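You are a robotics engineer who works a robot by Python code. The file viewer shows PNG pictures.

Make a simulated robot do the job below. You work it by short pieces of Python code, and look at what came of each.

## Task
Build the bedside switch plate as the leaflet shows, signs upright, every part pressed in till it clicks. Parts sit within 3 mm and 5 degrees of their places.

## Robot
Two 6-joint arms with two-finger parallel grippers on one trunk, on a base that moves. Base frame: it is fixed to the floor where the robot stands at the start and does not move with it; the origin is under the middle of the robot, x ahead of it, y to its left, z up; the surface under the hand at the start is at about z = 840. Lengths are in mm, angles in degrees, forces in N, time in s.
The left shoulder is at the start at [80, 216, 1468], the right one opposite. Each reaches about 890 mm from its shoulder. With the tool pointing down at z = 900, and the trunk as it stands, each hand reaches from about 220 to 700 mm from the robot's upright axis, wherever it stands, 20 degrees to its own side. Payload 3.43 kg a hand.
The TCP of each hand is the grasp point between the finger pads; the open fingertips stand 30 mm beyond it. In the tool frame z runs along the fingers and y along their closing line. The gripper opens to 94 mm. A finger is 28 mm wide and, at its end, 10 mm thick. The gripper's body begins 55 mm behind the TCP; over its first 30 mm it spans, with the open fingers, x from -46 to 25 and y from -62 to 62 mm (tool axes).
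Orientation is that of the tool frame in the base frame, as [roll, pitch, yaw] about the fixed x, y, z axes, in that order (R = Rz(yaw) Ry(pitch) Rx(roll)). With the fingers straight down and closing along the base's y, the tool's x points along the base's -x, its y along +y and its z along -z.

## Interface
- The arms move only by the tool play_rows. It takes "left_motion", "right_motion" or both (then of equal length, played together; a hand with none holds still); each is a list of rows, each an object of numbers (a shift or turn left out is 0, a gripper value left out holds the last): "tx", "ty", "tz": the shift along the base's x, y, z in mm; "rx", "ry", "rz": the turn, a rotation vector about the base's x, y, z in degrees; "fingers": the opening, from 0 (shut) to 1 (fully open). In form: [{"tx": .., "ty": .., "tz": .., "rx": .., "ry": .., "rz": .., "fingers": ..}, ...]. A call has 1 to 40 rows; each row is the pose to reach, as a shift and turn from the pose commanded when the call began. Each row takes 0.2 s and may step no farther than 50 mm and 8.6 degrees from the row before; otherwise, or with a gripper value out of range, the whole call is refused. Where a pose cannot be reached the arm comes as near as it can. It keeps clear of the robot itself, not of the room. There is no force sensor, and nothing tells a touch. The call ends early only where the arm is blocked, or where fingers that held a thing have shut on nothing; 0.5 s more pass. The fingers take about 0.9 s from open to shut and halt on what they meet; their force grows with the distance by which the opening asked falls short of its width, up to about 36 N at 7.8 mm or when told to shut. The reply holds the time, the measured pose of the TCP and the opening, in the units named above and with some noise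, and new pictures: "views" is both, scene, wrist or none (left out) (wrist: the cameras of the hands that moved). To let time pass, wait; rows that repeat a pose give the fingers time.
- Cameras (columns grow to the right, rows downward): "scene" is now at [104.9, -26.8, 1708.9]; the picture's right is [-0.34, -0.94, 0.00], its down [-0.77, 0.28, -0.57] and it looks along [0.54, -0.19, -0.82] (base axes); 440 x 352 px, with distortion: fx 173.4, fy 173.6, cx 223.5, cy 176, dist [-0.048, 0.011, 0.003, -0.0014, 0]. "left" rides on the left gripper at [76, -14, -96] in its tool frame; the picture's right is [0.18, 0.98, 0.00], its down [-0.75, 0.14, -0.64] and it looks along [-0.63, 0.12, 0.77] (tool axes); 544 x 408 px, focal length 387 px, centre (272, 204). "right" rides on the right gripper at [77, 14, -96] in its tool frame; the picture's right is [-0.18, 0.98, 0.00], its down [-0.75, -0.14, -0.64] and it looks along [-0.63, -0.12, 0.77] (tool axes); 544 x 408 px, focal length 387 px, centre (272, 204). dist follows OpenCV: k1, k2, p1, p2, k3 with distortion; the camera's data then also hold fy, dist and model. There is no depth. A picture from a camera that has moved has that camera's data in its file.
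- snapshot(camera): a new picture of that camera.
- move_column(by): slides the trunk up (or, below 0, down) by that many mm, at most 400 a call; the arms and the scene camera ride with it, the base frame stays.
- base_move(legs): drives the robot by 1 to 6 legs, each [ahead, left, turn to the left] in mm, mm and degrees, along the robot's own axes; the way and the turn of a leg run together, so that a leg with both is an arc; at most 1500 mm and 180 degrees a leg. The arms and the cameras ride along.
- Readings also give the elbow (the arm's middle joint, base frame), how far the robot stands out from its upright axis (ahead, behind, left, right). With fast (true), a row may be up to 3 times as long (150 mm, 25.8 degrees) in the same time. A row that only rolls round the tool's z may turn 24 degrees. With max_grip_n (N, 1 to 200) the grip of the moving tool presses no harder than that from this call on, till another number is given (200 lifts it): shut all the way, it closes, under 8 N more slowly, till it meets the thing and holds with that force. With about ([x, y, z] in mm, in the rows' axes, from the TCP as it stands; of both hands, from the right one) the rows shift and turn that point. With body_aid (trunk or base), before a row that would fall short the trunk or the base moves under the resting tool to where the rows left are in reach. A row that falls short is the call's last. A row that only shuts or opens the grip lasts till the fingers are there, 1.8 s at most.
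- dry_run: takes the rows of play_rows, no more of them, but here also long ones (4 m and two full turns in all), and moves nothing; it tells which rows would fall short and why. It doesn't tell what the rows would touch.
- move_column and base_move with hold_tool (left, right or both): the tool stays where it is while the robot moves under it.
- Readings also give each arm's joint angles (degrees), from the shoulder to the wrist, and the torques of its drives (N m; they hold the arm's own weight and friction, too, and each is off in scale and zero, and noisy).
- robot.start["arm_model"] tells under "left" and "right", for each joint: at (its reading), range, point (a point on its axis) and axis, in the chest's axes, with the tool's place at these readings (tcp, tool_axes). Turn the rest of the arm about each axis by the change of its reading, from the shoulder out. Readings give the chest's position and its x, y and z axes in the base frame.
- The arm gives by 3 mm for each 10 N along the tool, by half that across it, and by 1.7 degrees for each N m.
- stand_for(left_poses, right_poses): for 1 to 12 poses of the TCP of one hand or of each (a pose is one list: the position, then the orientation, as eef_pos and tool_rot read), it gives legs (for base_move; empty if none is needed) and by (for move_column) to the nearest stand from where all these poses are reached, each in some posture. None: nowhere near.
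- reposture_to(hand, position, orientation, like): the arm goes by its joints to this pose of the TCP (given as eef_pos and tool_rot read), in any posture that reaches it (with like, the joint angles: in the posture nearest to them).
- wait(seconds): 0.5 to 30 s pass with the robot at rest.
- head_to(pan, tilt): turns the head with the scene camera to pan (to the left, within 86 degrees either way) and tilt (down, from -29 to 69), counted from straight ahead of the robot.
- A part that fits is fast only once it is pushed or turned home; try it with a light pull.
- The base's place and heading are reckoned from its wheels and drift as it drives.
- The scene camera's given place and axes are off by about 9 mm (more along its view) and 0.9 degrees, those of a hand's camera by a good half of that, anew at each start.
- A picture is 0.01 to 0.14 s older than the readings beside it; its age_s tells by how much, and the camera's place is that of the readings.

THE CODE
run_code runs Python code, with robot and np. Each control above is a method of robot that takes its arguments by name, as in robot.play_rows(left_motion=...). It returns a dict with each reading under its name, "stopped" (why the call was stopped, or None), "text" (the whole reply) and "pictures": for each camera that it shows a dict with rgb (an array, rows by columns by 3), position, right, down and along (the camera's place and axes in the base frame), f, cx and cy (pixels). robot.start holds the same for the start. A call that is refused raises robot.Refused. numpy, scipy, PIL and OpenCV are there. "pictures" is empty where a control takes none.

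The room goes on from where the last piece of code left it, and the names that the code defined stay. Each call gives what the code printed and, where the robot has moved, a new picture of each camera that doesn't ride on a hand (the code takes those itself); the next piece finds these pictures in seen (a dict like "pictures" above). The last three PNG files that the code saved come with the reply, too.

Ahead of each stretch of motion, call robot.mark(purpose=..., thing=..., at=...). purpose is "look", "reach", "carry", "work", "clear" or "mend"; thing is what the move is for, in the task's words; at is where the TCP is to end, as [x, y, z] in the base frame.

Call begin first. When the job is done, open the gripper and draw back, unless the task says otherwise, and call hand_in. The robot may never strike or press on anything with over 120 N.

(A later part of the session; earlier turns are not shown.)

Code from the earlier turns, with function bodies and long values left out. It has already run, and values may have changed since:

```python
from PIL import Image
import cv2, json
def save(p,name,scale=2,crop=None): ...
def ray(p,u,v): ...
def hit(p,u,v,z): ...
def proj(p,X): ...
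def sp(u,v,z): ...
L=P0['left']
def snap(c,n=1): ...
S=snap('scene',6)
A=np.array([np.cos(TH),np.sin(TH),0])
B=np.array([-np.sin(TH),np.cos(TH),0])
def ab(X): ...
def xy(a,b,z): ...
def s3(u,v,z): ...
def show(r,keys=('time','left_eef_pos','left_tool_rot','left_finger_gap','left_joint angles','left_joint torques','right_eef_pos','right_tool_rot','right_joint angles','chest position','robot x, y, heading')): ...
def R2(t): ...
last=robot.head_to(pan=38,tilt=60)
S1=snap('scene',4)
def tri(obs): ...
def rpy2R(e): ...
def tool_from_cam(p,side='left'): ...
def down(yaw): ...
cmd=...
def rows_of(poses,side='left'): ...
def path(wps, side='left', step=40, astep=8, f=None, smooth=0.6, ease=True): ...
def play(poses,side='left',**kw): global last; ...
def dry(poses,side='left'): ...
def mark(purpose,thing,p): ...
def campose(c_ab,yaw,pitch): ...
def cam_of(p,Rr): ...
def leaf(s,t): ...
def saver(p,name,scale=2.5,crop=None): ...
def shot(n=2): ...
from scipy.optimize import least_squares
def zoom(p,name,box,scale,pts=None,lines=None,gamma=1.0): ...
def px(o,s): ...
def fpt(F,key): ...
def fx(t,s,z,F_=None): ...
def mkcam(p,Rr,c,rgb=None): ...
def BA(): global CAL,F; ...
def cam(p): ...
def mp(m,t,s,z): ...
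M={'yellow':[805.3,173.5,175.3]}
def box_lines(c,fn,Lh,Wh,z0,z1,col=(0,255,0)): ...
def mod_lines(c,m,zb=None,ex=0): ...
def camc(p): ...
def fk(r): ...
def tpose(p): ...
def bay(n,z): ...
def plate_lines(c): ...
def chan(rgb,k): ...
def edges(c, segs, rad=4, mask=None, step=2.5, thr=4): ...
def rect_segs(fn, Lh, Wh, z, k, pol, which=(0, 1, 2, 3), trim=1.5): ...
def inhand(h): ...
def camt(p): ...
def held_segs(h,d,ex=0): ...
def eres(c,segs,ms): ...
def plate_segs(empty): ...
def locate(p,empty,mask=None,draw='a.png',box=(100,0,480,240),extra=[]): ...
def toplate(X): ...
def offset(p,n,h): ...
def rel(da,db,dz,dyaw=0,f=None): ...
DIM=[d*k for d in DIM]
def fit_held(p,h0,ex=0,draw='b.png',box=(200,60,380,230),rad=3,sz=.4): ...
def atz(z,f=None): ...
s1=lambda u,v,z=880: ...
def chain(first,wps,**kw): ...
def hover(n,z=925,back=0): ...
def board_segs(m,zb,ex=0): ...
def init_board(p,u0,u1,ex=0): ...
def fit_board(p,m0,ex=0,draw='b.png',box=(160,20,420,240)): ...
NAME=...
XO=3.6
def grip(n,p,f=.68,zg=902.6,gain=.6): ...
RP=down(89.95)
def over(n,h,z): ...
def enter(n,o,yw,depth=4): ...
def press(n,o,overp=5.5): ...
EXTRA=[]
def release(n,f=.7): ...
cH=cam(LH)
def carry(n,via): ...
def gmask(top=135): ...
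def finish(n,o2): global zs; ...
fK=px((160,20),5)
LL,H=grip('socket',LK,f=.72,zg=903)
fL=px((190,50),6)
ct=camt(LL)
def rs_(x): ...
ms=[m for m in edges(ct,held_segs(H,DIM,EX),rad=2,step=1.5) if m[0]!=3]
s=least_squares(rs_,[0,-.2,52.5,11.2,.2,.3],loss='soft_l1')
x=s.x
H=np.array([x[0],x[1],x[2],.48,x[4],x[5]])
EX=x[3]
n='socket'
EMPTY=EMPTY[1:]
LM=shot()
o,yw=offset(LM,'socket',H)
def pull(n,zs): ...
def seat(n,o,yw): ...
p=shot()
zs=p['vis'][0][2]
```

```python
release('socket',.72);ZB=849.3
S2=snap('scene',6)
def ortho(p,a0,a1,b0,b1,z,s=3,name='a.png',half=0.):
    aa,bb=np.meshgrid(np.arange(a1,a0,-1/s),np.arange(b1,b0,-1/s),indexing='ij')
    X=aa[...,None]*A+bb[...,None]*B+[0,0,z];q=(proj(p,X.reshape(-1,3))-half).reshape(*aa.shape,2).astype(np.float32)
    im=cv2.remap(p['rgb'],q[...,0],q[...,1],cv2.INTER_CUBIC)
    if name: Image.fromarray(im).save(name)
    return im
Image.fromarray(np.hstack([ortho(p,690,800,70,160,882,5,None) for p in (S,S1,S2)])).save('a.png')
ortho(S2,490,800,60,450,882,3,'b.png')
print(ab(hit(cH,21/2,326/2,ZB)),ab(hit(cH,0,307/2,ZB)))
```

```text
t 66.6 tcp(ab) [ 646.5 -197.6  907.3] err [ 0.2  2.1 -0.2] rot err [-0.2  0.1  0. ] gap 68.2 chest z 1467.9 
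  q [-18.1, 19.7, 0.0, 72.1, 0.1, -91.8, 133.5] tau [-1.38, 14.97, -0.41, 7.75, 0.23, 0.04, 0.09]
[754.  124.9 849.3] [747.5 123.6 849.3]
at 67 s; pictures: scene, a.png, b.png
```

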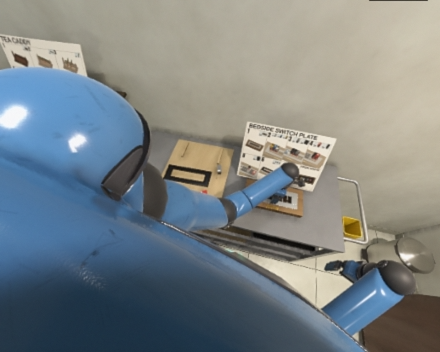

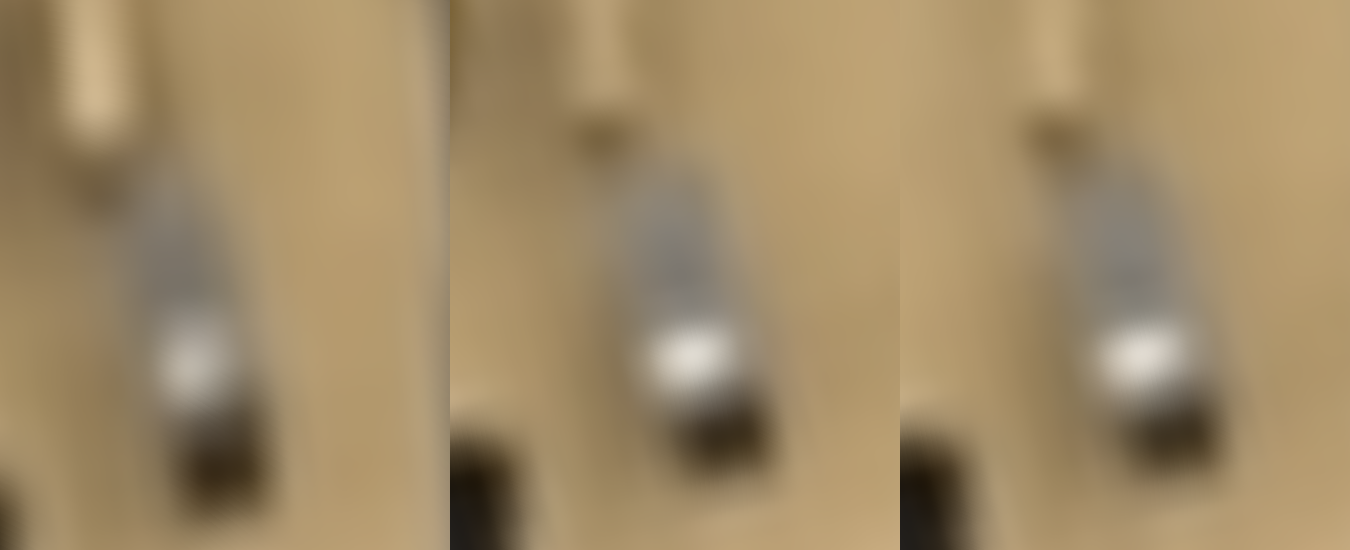

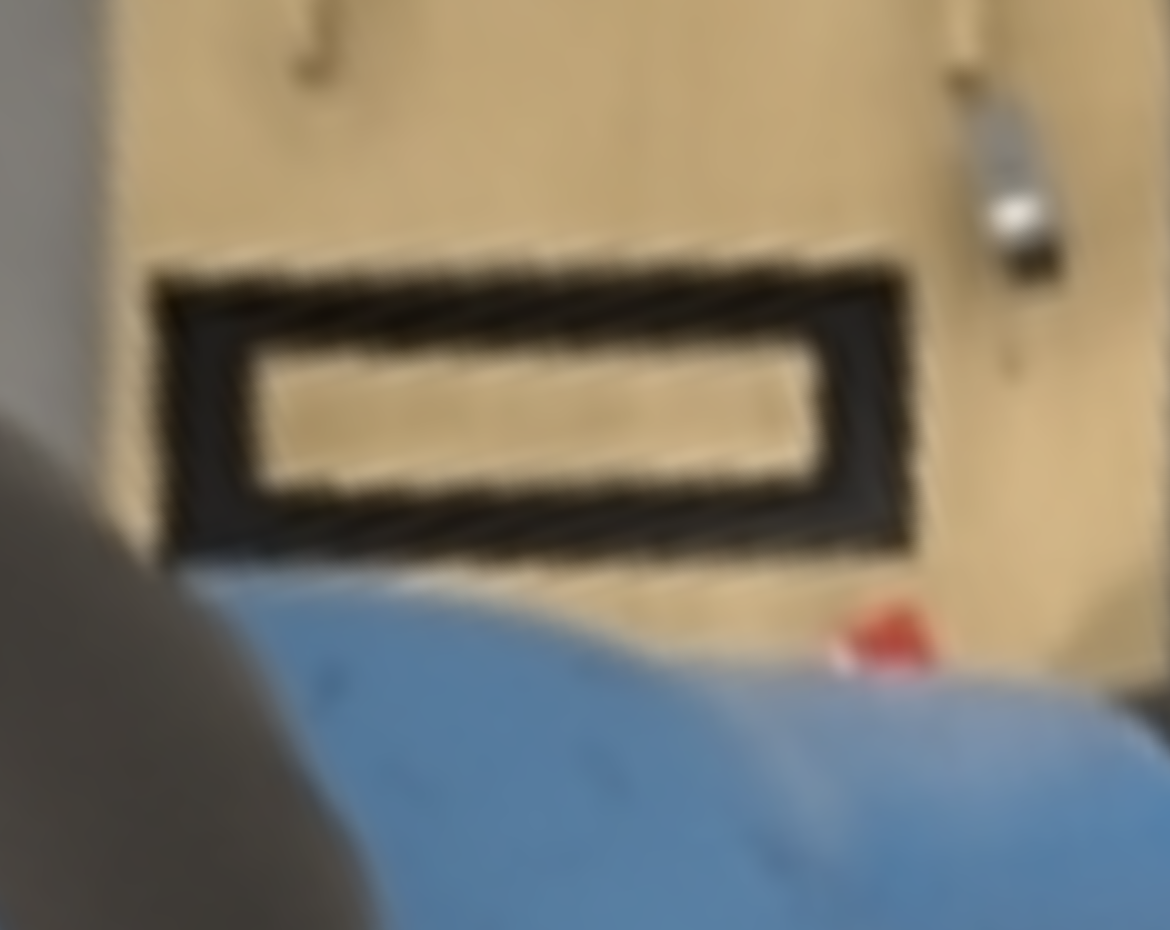

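```python
M['dimmer']=[736,112,-170]
mark('reach','dimmer',mp(M['dimmer'],0,-XO,902))
hv=hover('dimmer',928,XO)
play(path([atz(950)[:2],(xy(690,-30,965),down(5)),(hv[0]+xy(-3,-10,28),down(-74)),hv],f=.72,step=45,astep=8.4))
LN=shot();zoom(LN,'a.png',(160,20,420,240),5)
```

```text
t 71.8 tcp(ab) [734.7 116.8 925.9] err [-0.7  1.2 -2.1] rot err [-0.2  0.2 -0.1] gap 68.2 chest z 1467.9 
  q [23.8, 12.7, 0.0, 85.6, 0.2, -98.4, -78.6] tau [-1.45, 11.99, -0.3, 8.48, 0.11, -0.05, 0.11]
at 72 s; pictures: scene, a.png
```

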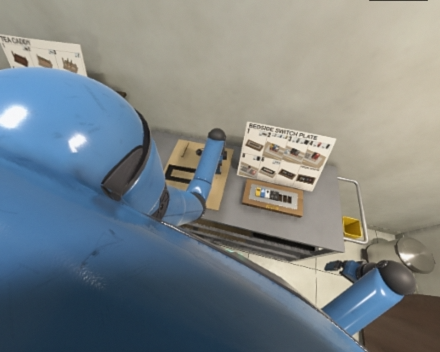

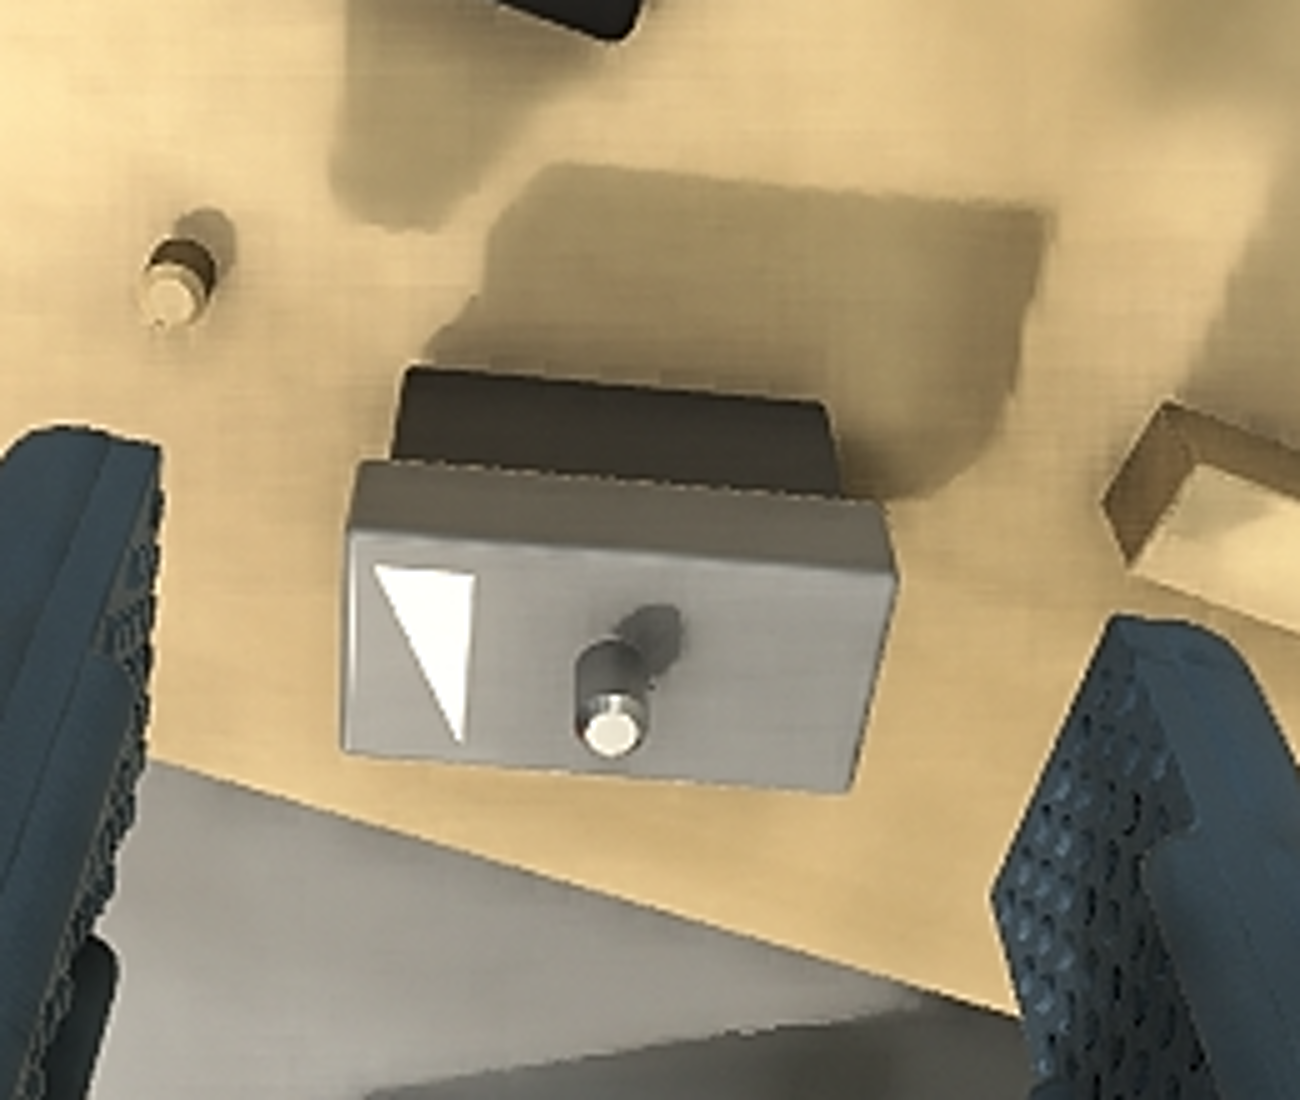

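```python
M['dimmer']=fit_board(LN,init_board(LN,fK(403,363),fK(826,402)),draw=None)
cN=cam(LN)
for hs in (8,9,10,11,12): print(hs,ab(hit(cN,*fK(610,732),850+33.6+hs))[:2]-M['dimmer'][:2])
print('shaft dia',np.linalg.norm(hit(cN,*fK(574,690),888)-hit(cN,*fK(648,695),888)))
LO,H=grip('dimmer',LN,f=.72);H=fit_held(LO,H,draw='c.png',sz=.3)
assert 42<last['left_finger_gap']<45 and -6<H[0]<-2.3
carry('dimmer',[(xy(685,-50,968),down(5))])
EMPTY=EMPTY[1:];print(EMPTY)
LP=shot();locate(LP,EMPTY[1:]);fit_held(LP,H,rad=2,sz=.15,draw=None);o,yw=offset(LP,'dimmer',H)
```

```text
edge len 39.59
board fit [737.39, 110.58, -164.53, 849.96] 112 0.4 tool [735.  116.6 926.5]
8 [ 0.1 -0.9]
9 [-0.2 -0.2]
10 [-0.4  0.4]
11 [-0.7  1. ]
12 [-1.   1.7]
shaft dia 5.992113518111274
t 73.9 tcp(ab) [737.1 115.5 903.9] err [0.4 2.  0.4] rot err [-0.1 -0.1 -0.2] gap 43.8 chest z 1467.9 
  q [23.5, 12.8, 0.0, 81.2, 0.1, -93.9, -72.6] tau [-0.91, 12.62, -0.24, 8.15, 0.21, 0.01, 0.06]
expected in hand [-3.6 -0.6 54.3  0.5  0.2  0.3]
held [-4.33, -0.19, 53.98, 0.37, 0.13, 0.32] 85 0.24
t 79.1 tcp(ab) [ 644.7 -237.8  935.3] err [-0.7  0.7 -0.1] rot err [-0.  -0.3 -0.3] gap 43.8 chest z 1467.9 
  q [-21.6, 24.2, 0.0, 70.2, -0.1, -94.3, 136.4] tau [-1.2, 16.37, -0.14, 8.0, 0.19, 0.08, 0.07]
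['dimmer', 'blank', 'red']
locate: read [ 644.35 -237.93  935.27] vis [ 644.   -236.78  934.8 ] cmd [ 645.42 -238.52  935.4 ] drot [ 0.06 -0.02 -0.09] rms 0.22 {0: 0.1, 2: -0.2, 4: 0.0, 5: 0.1, 7: -0.2, 8: -0.2, 9: 0.1, 10: -0.5, 11: -0.1, 13: 0.1, 14: 0.2}
held [-4.22, -0.21, 53.88, 0.37, 0.65, 0.28] 85 0.26
bottom offset t,s,z [-0.79  0.71  5.21] yaw -0.33 lean t,s [-0.58  0.05]
at 79 s; pictures: scene, c.png, a.png
```

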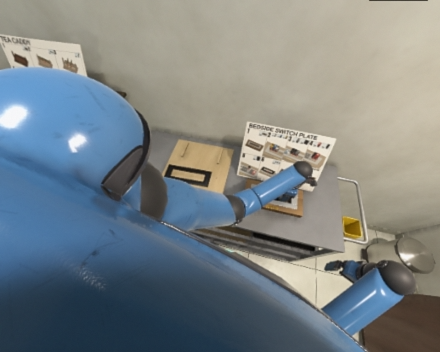

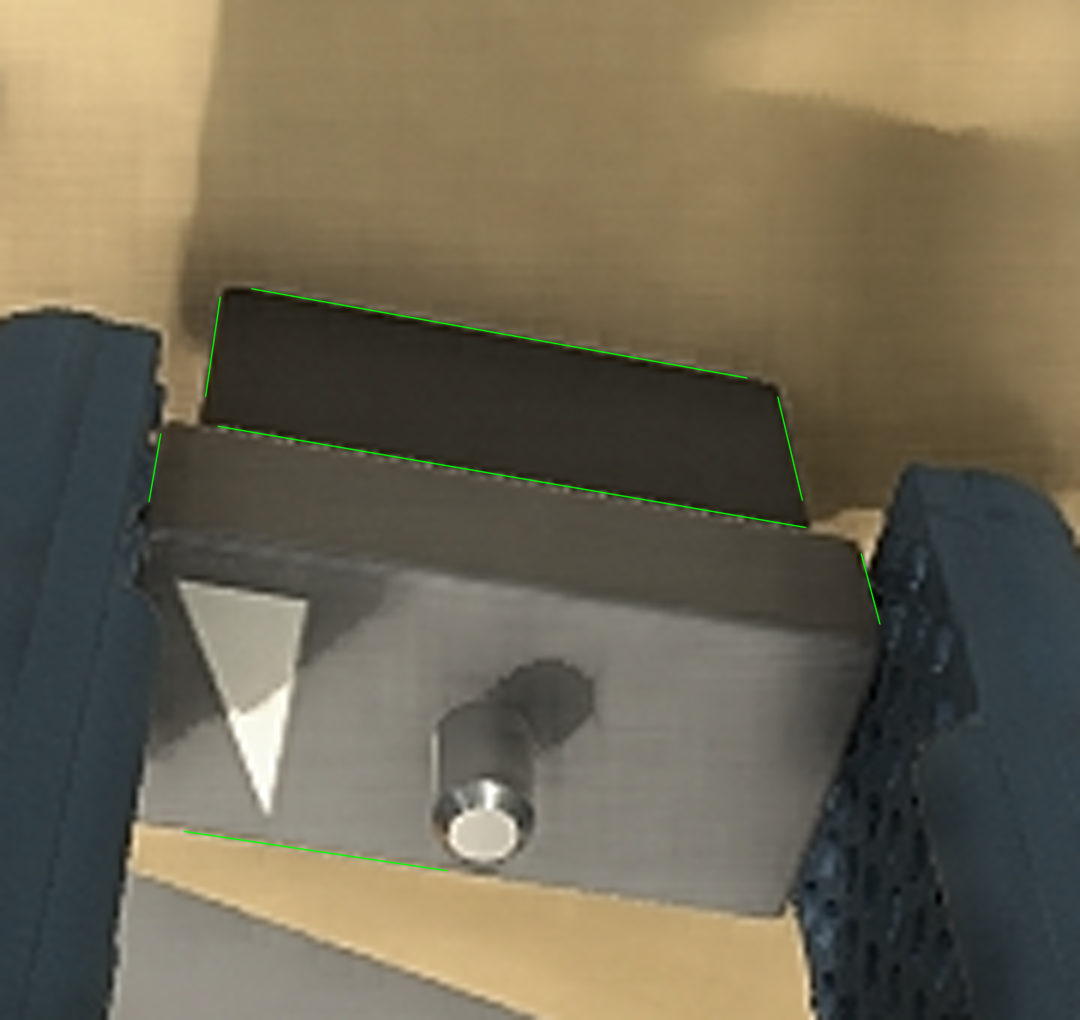

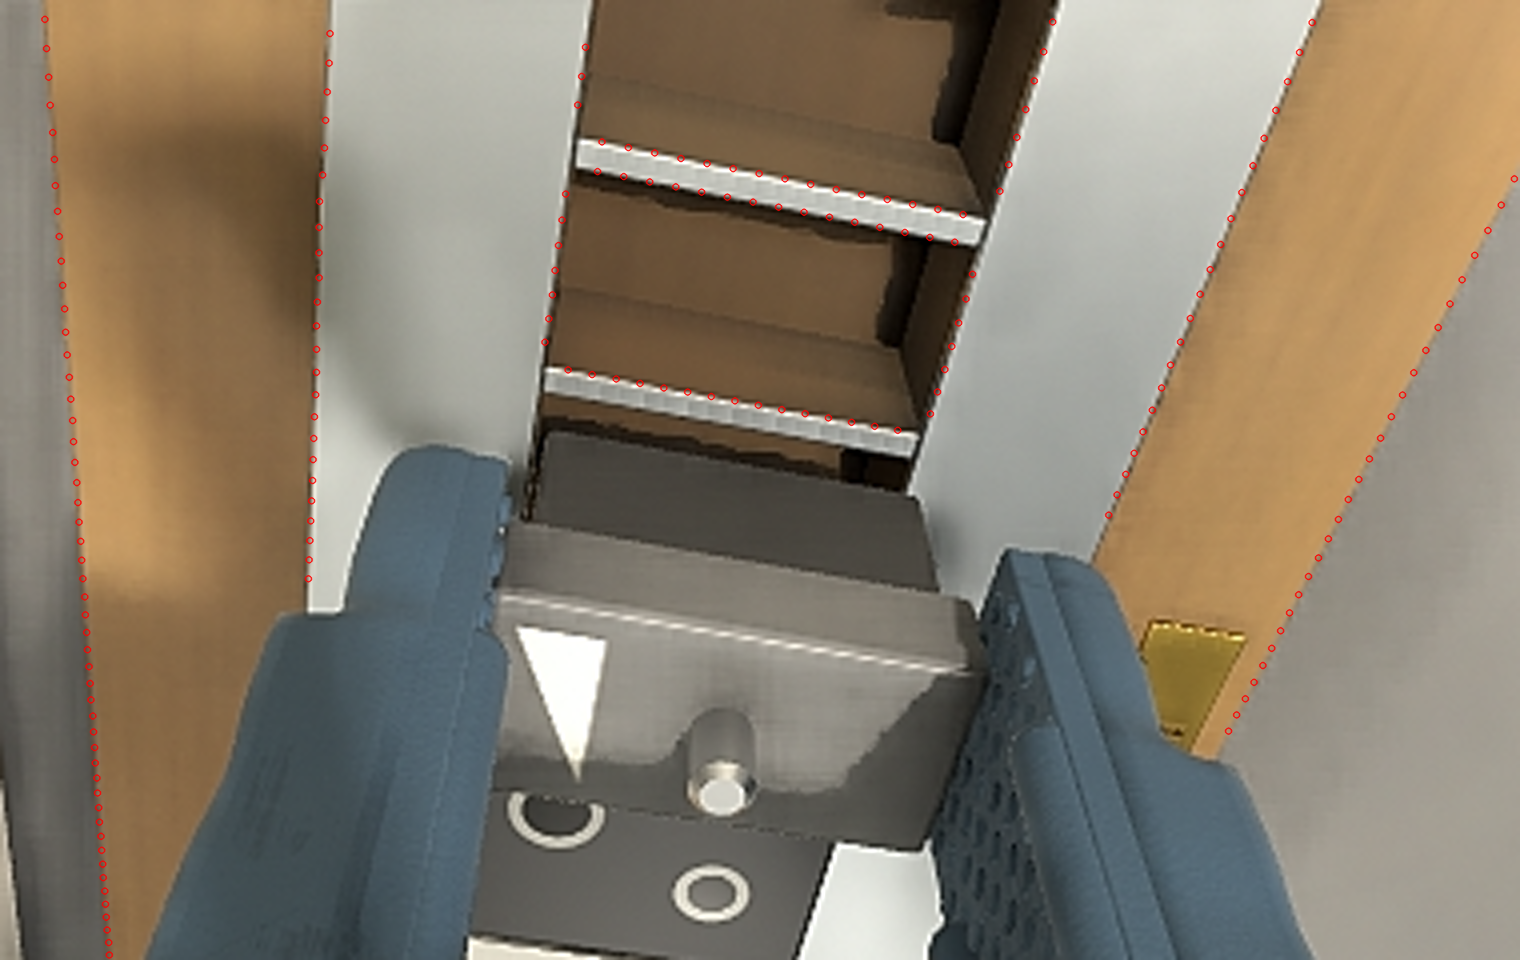

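```python
def press(n,o,overp=7):
    global LS
    z0=cmd['left'][0][2];zs=z0-(21.8+o[2])
    play([atz(z0-6),atz(zs+3),atz(zs-2),atz(zs-overp)])
    p=shot();locate(p,EMPTY[1:],draw='b.png',box=(180,30,400,260),extra=EXTRA);o2,_=offset(p,n,H);LS=p
    return p['vis'][0][2]+.2,o2
def finish(n,o2):
    global zs
    zs,o3=press(n,o2)
    if o3[2]>-20.6: print('not home');return
    o4=pull(n,zs);print('rise under pull',o4[2]-o3[2])
seat('dimmer',o-np.array([.12,.22,0]),-.1)
```

```text
t 80.1 tcp(ab) [ 645.6 -238.4  930.1] err [-0.7  0.6  4.4] rot err [-0.1 -0.2 -0.1] gap 43.8 chest z 1468.2 
  q [-21.5, 24.6, 0.0, 68.4, 0.0, -92.8, 136.9] tau [-0.6, 12.49, -0.38, 5.24, 0.22, 0.34, 0.04]
locate: read [ 645.24 -238.28  929.77] vis [ 644.66 -238.69  929.3 ] cmd [ 646.33 -239.02  925.69] drot [ 0.01 -0.07  0.  ] rms 0.24 {0: 0.1, 2: -0.2, 4: 0.0, 5: 0.1, 7: -0.1, 8: -0.1, 9: 0.2, 10: -0.6, 11: -0.1, 12: -0.8, 13: 0.0, 14: 0.2}
bottom offset t,s,z [-0.13 -1.35 -0.31] yaw 0.14 lean t,s [-0.61  0.22]
did not enter
at 80 s; pictures: scene, a.png
```

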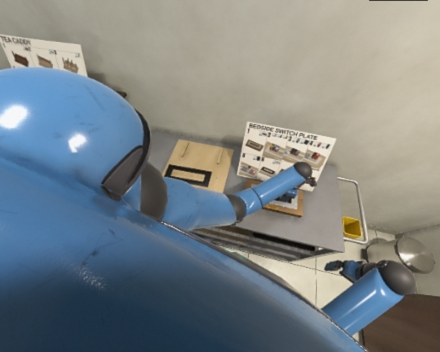

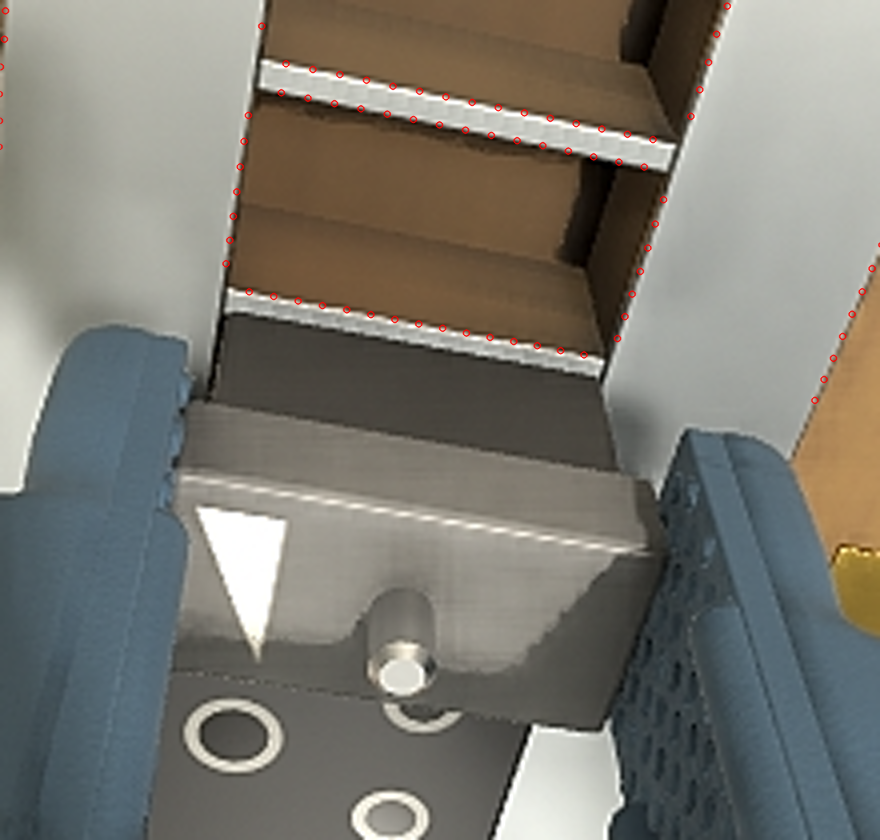

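```python
AIM=np.array([.12,.2,0])
def look_off(n,draw='a.png'):
    p=shot();locate(p,EMPTY[1:],draw=draw,box=(180,30,400,260),extra=EXTRA);o,yw=offset(p,n,H);return o-AIM
def enter2(n,o):
    for i in range(3):
        if np.abs(o[:2]).max()<.45 and o[2]<2.2: break
        play([rel(-.8*o[0],-.8*o[1],-(o[2]-1.1))]);o=look_off(n)
    mark('work',NAME[n],over(n,H,-21.8))
    play([rel(-.6*o[0],-.6*o[1],-o[2]-1.5),rel(-.6*o[0],-.6*o[1],-o[2]-4)])
    o2=look_off(n)
    if o2[2]>-2.3: print('did not enter');return
    finish(n,o2)
mark('mend','dimmer',over('dimmer',H,1))
play([rel(.1,.6,4.3),rel(.2,1.3,4.8)])
enter2('dimmer',look_off('dimmer'))
```

```text
t 80.9 tcp(ab) [ 646.5 -238.2  930.6] err [-0.  -0.5  0.1] rot err [ 0.  -0.2  0. ] gap 43.8 chest z 1468.0 
  q [-21.5, 24.5, 0.0, 68.8, -0.1, -93.3, 136.8] tau [-1.19, 16.39, -0.11, 8.09, 0.2, 0.03, 0.08]
locate: read [ 646.1  -238.23  930.61] vis [ 645.91 -237.67  929.62] cmd [ 646.53 -237.72  930.49] drot [ 0.05 -0.07 -0.06] rms 0.22 {0: 0.0, 2: -0.2, 4: 0.0, 5: 0.1, 7: -0.1, 8: -0.2, 9: 0.2, 10: -0.5, 11: -0.1, 13: -0.0, 14: 0.2}
bottom offset t,s,z [ 1.08 -0.15  0.03] yaw 0.15 lean t,s [-0.57  0.04]
t 81.3 tcp(ab) [ 644.8 -238.1  932.7] err [-0.9 -0.7  1.1] rot err [ 0.  -0.3  0. ] gap 43.8 chest z 1468.0 
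  q [-21.5, 24.2, 0.0, 69.7, -0.1, -93.8, 136.9] tau [-1.09, 16.48, -0.3, 7.92, 0.21, -0.02, 0.12]
locate: read [ 644.73 -237.45  932.26] vis [ 644.61 -236.96  931.78] cmd [ 645.76 -237.44  931.55] drot [ 0.05 -0.06 -0.07] rms 0.22 {0: 0.1, 2: -0.2, 4: 0.0, 5: 0.1, 7: -0.1, 8: -0.2, 9: 0.2, 10: -0.5, 11: -0.1, 13: 0.1, 14: 0.2}
bottom offset t,s,z [-0.18  0.52  2.19] yaw 0.17 lean t,s [-0.62  0.06]
t 82.2 tcp(ab) [ 645.2 -238.8  926.1] err [-0.8 -1.2  0.7] rot err [ 0.  -0.3  0. ] gap 43.8 chest z 1468.0 
  q [-21.5, 24.5, 0.0, 68.1, -0.1, -92.5, 136.8] tau [-0.66, 16.23, -0.28, 7.74, 0.25, 0.03, 0.03]
locate: read [ 645.43 -238.03  926.31] vis [ 644.89 -237.08  925.12] cmd [ 645.94 -237.63  925.36] drot [ 0.07 -0.03 -0.06] rms 0.23 {0: 0.1, 2: -0.2, 4: 0.0, 5: 0.1, 7: -0.2, 8: -0.1, 9: 0.2, 10: -0.6, 11: -0.1, 13: 0.1, 14: 0.2}
bottom offset t,s,z [ 0.06  0.43 -4.47] yaw 0.15 lean t,s [-0.58  0.04]
t 83.2 tcp(ab) [ 645.7 -238.7  907.6] err [-0.3 -1.1  6.6] rot err [ 0.  -0.3  0. ] gap 43.8 chest z 1468.2 
  q [-21.4, 25.2, 0.0, 63.6, -0.1, -88.7, 136.7] tau [0.08, 11.28, -0.34, 4.92, -0.22, 0.64, 0.06]
locate: read [ 645.59 -237.96  907.93] vis [ 644.9  -237.25  907.88] cmd [ 645.94 -237.63  901.03] drot [ 0.04 -0.08 -0.06] rms 0.33 {0: 0.3, 2: -0.2, 4: 0.0, 5: 0.1, 7: -0.3, 8: 0.1, 9: 0.5, 10: -0.7, 11: -0.2, 12: -0.9, 13: 0.3, 14: 0.1}
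bottom offset t,s,z [  0.16   0.22 -21.72] yaw 0.15 lean t,s [-0.67  0.09]
t 83.8 tcp(ab) [ 645.7 -238.6  907.7] err [-0.2 -1.  -3.4] rot err [-0.1 -0.2 -0. ] gap 43.8 chest z 1467.7 
  q [-21.5, 24.5, 0.0, 65.0, 0.0, -89.3, 136.8] tau [0.42, 17.73, -0.3, 8.87, -0.15, -0.31, -0.01]
locate: read [ 645.54 -237.87  908.27] vis [ 644.95 -237.29  907.78] cmd [ 645.94 -237.63  911.08] drot [ 0.14 -0.11 -0.02] rms 0.33 {0: 0.4, 2: -0.2, 4: 0.0, 5: 0.1, 7: -0.2, 8: 0.1, 9: 0.4, 10: -0.7, 11: -0.2, 12: -0.9, 13: 0.3, 14: 0.0}
bottom offset t,s,z [  0.14   0.2  -21.81] yaw 0.15 lean t,s [-0.6   0.06]
rise under pull -0.09649308849134286
at 84 s; pictures: scene, a.png, b.png, c.png
```

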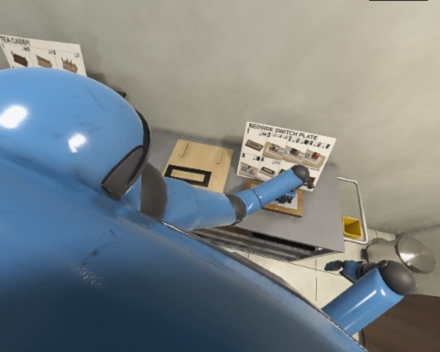

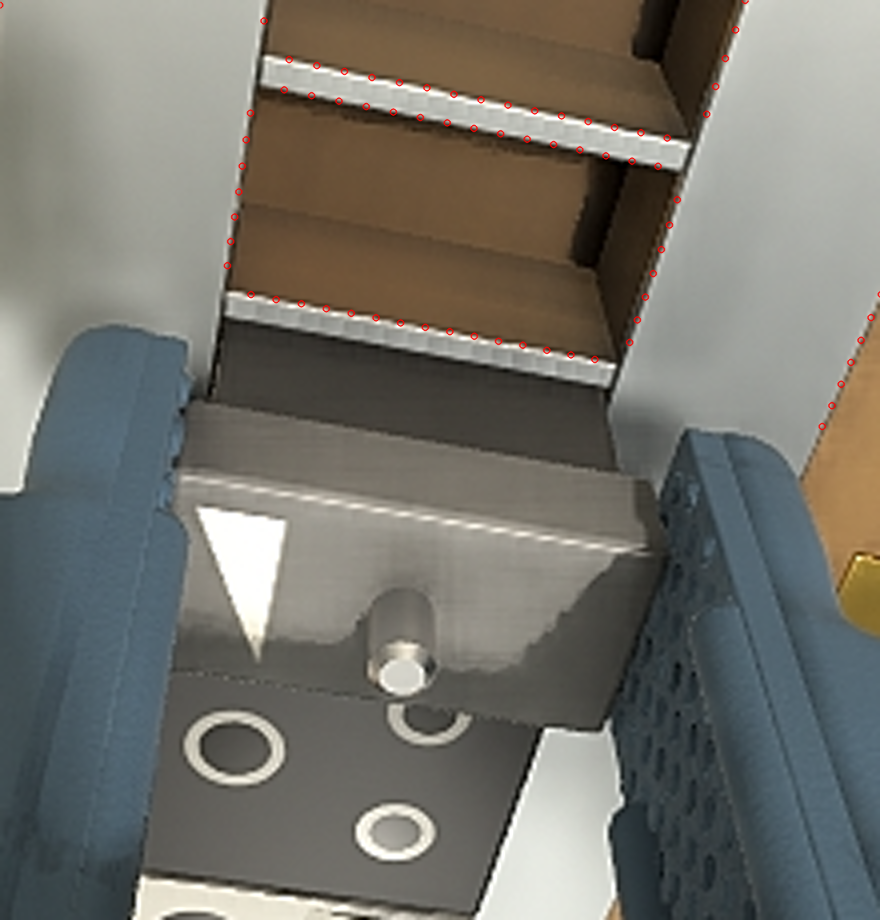

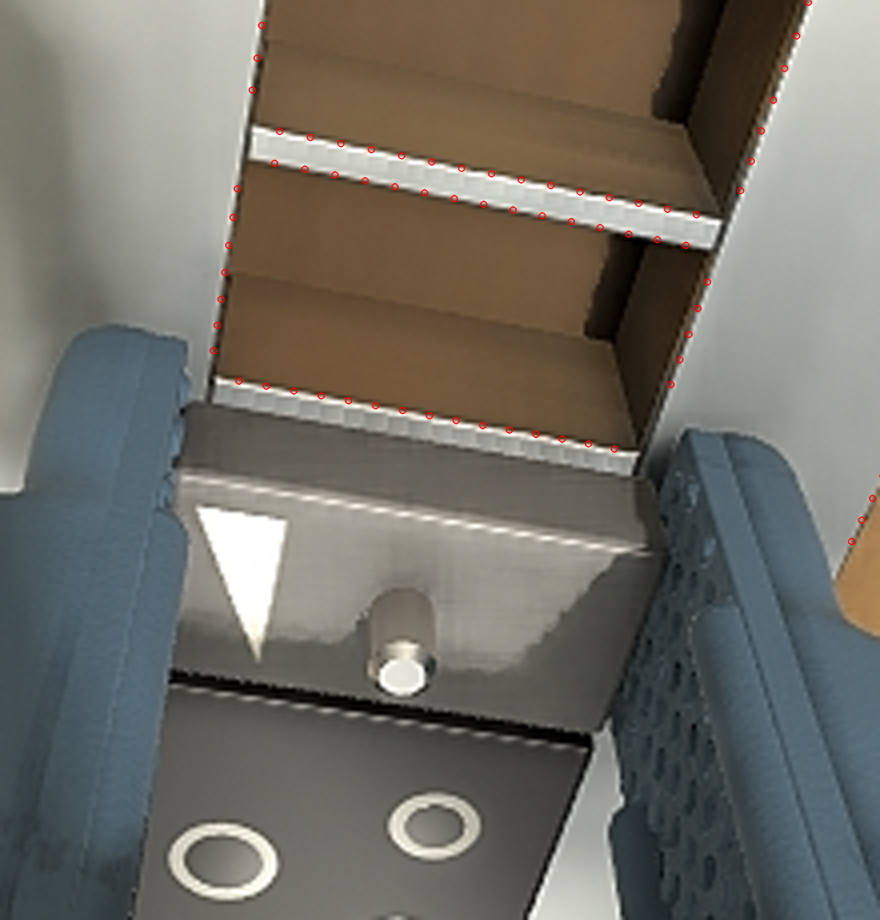

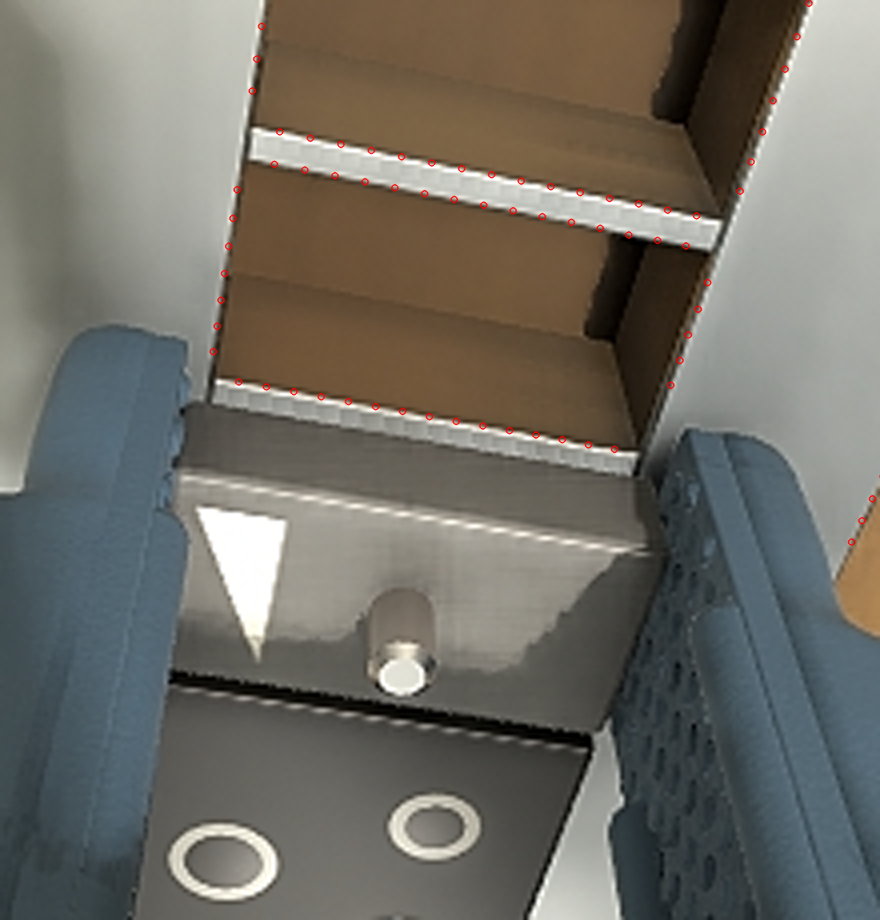

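```python
LDIM=LS;HDIM=H.copy()
L['cmd']=(np.array(robot.start['left_eef_pos']),rpy2R(robot.start['left_tool_rot']));L['read']=robot.start
c0=cam(L)
q=[ab(hit(c0,u/2.5,v/2.5,ZB)) for u,v in [(714,668),(680,688),(778,716)]];print(q,np.linalg.norm(q[1]-q[0]),np.linalg.norm(q[2]-q[0]))
d=q[2]-q[0];cb=(q[1]+q[2])/2;print(cb,np.degrees(np.arctan2(d[1],d[0])))
print('red corner',ab(hit(c0,74/2.5,412/2.5,ZB)),[ab(mp(M['red'],-19.6,s_,ZB)) for s_ in (9.6,-9.6)])
print('knob',[ab(hit(c0,472/2.5,536/2.5,ZB+h)) for h in (12,16,20)],ab(hit(c0,482/2.5,485/2.5,ZB)))
zoom(L,'a.png',(150,170,340,330),7)
release('dimmer',.72)
```

```text
[array([549.7, 369.3, 849.3]), array([566.9, 365.9, 849.3]), array([557.5, 407.6, 849.3])] 17.513307375590237 39.00884229020416
[562.2 386.7 849.3] 78.5762668770193
red corner [572.5 141.4 849.3] [array([577. , 134.5, 849.3]), array([593.9, 143.6, 849.3])]
knob [array([534.5, 259.5, 861.3]), array([530.9, 258.3, 865.3]), array([527.4, 257.2, 869.3])] [523.7 255.  849.3]
t 84.7 tcp(ab) [ 646.1 -238.7  907.5] err [ 0.2 -1.1 -0.9] rot err [-0.2 -0.2 -0. ] gap 67.7 chest z 1468.3 
  q [-21.4, 24.7, 0.0, 64.5, 0.0, -89.0, 136.8] tau [-1.28, 15.52, -0.21, 8.42, 0.23, 0.05, 0.13]
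at 85 s; pictures: scene, a.png
```

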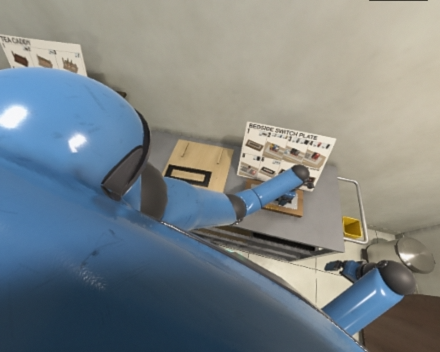

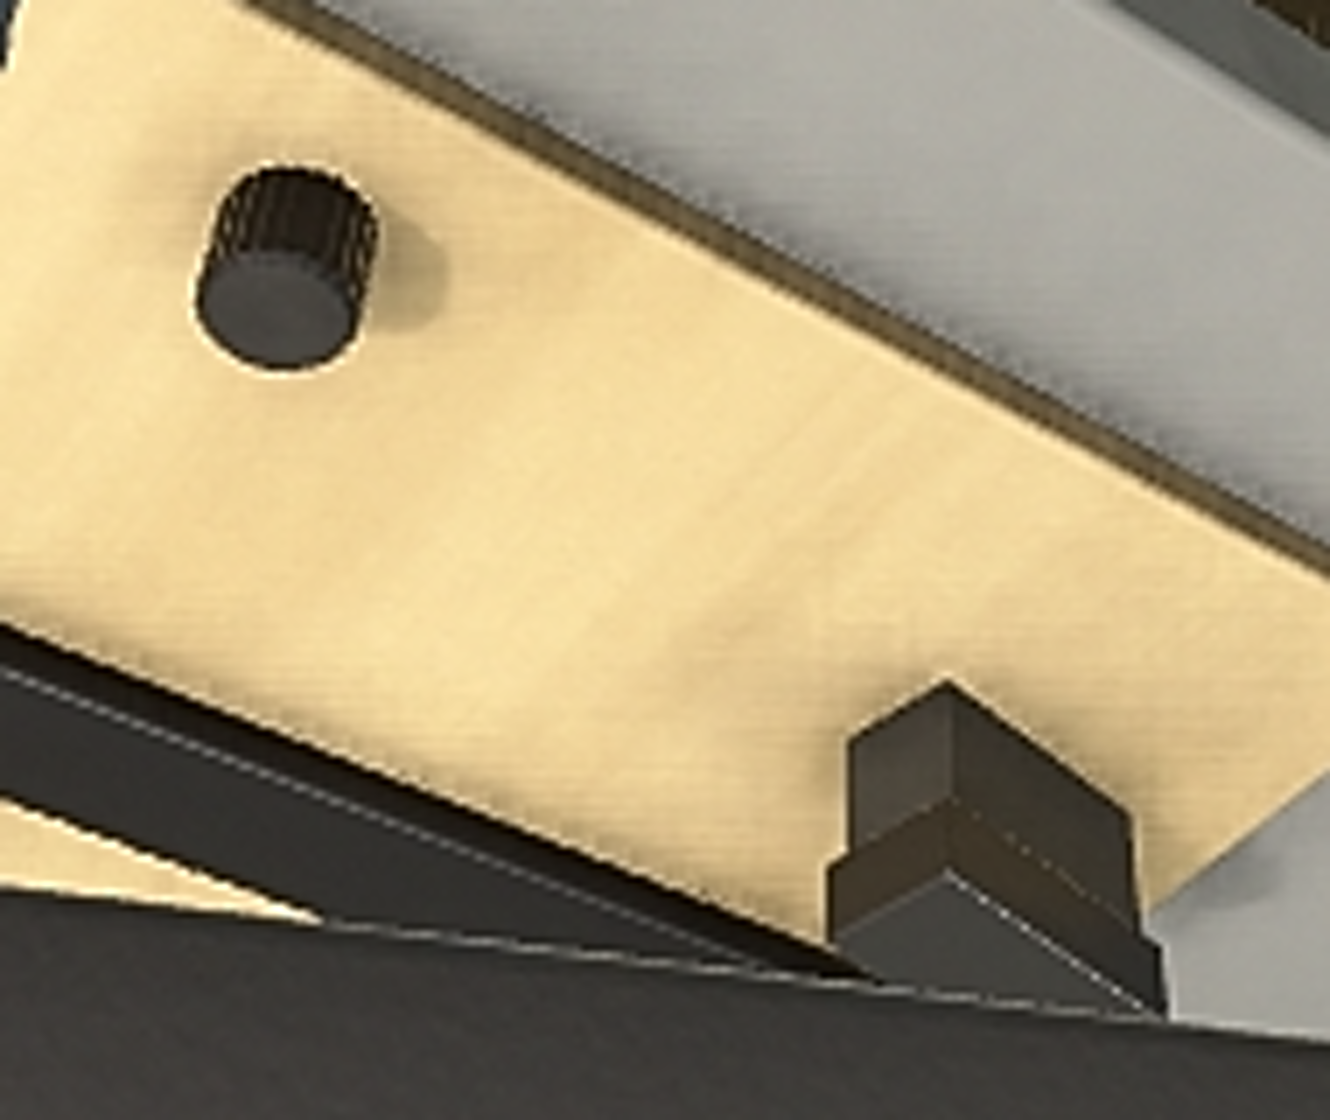

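```python
M['blank']=[566,381,-101.4]
mark('reach','blank insert',mp(M['blank'],0,-XO,902))
hv=hover('blank',928,XO)
play(path([atz(952)[:2],(xy(610,70,962),down(38)),(hv[0]+xy(2,-20,28),down(-9)),hv],f=.72,step=46,astep=8.4))
LQ=shot();zoom(LQ,'a.png',(160,20,420,240),5);save(LQ,'b.png',2.5)
```

```text
t 88.4 tcp(ab) [561.1 381.2 927.7] err [-1.3 -0.5 -0.3] rot err [ 0.1 -0.1 -0.1] gap 67.7 chest z 1468.3 
  q [69.5, 1.1, 0.0, 100.3, 0.0, -101.4, -55.7] tau [-1.55, 8.55, -0.28, 8.11, 0.12, 0.05, 0.09]
at 88 s; pictures: scene, a.png, b.png
```

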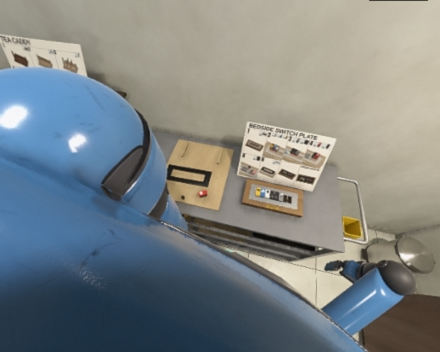

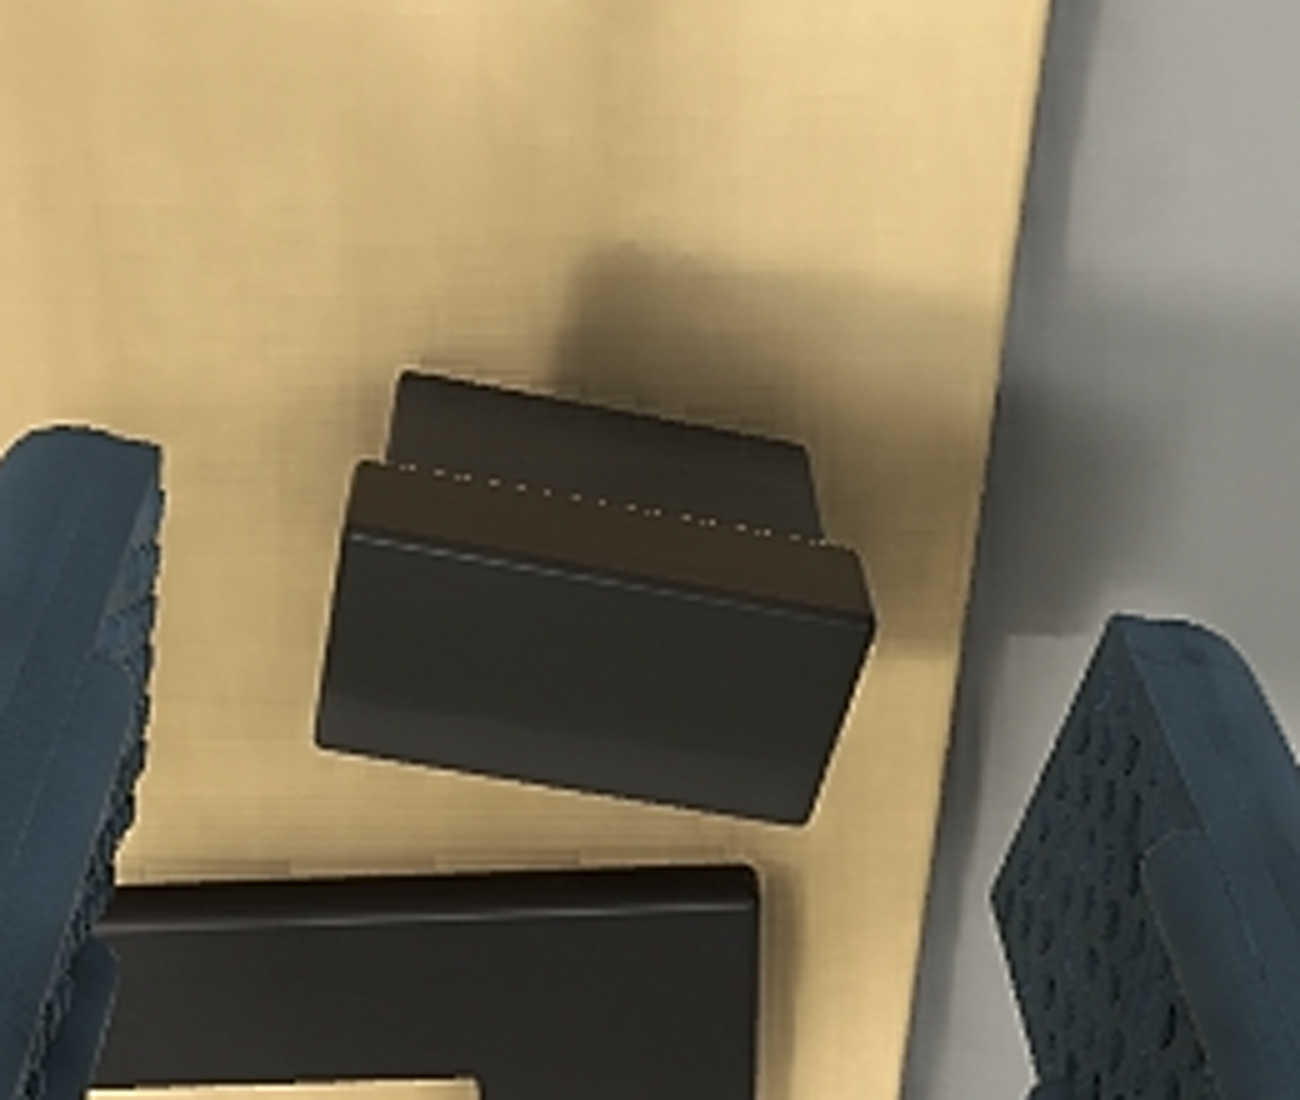

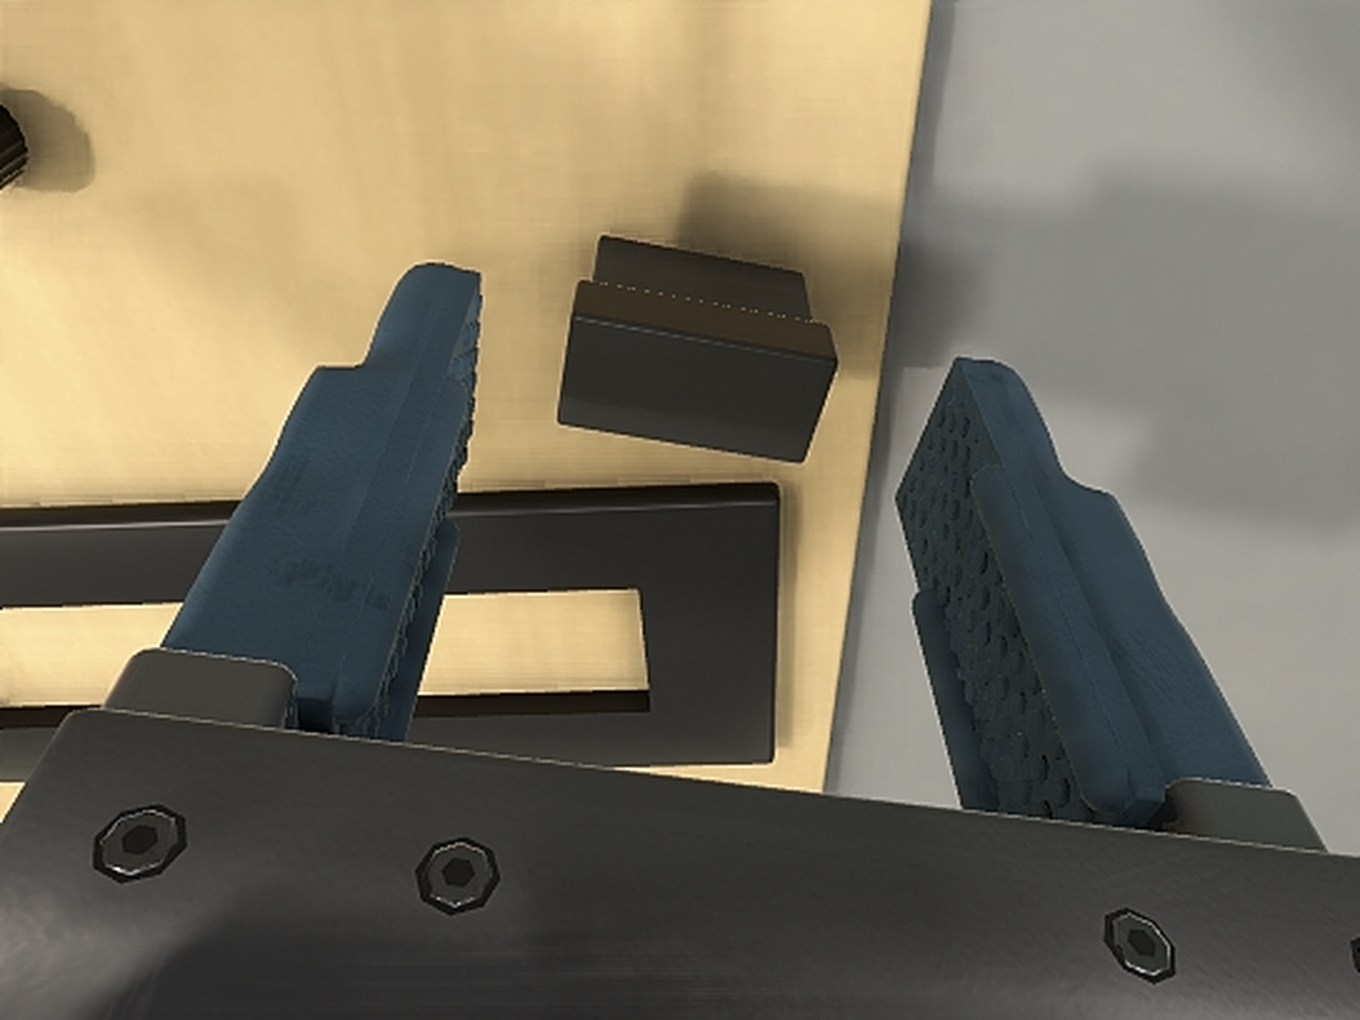

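```python
_hs,_bs=held_segs,board_segs;SKIP={3}
def held_segs(*a,**k): return [s for i,s in enumerate(_hs(*a,**k)) if i not in SKIP]
def board_segs(*a,**k): return [s for i,s in enumerate(_bs(*a,**k)) if i not in SKIP]
M['blank']=fit_board(LQ,init_board(LQ,fK(399,368),fK(807,445)),draw=None)
LR,H=grip('blank',LQ,f=.72);H=fit_held(LR,H,draw='c.png',sz=.3)
assert 42<last['left_finger_gap']<45 and -6.5<H[0]<-2.3
def carry(n,via):
    mark('carry',NAME[n],over(n,H,-21.8))
    p0=cmd['left'][0]
    ps=path([(p0+[0,0,48],cmd['left'][1])]+via+[(over(n,H,44),RP),(over(n,H,26),RP)],step=44,astep=8.4,smooth=.35)+[(over(n,H,12),RP,None),(over(n,H,4),RP,None)]
    play(ps)
carry('blank',[(xy(610,60,972),down(40))])
EMPTY=EMPTY[1:];print(EMPTY)
LT=shot();locate(LT,EMPTY[1:]);fit_held(LT,H,rad=2,sz=.15,draw=None);o,yw=offset(LT,'blank',H)
```

```text
edge len 39.53
board fit [570.16, 379.94, -102.19, 850.09] 88 0.37 tool [561.  381.7 928.1]
t 90.6 tcp(ab) [566.7 380.2 902.6] err [-0.8 -0.5  0.1] rot err [ 0.2 -0.  -0.1] gap 43.9 chest z 1468.3 
  q [68.8, 1.5, 0.0, 95.3, -0.1, -96.6, -55.4] tau [-1.22, 9.19, -0.17, 7.95, 0.24, 0.05, 0.08]
expected in hand [-3.4 -0.1 53.6  0.5  0.2  0.3]
held [-4.38, -0.26, 53.3, 0.51, -0.15, 0.22] 62 0.34
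t 95.0 tcp(ab) [ 645.6 -262.3  933.6] err [ 0.5 -0.5 -0.1] rot err [-0.2  0.1 -0.4] gap 43.9 chest z 1468.3 
  q [-23.2, 27.8, 0.0, 64.1, 0.2, -91.8, 138.1] tau [-0.87, 16.46, -0.34, 8.66, 0.2, -0.07, 0.05]
['blank', 'red']
locate: read [ 645.4  -262.12  933.59] vis [ 644.98 -261.35  932.67] cmd [ 645.16 -261.82  933.72] drot [ 0.04 -0.06 -0.13] rms 0.21 {0: 0.0, 2: -0.2, 4: 0.0, 5: 0.1, 7: -0.1, 8: -0.3, 9: 0.2, 10: -0.4}
held [-4.31, -0.26, 53.24, 0.47, 0.34, 0.24] 59 0.32
bottom offset t,s,z [ 0.25 -0.74  3.74] yaw -0.24 lean t,s [-0.49 -0.04]
at 95 s; pictures: scene, c.png, a.png
```

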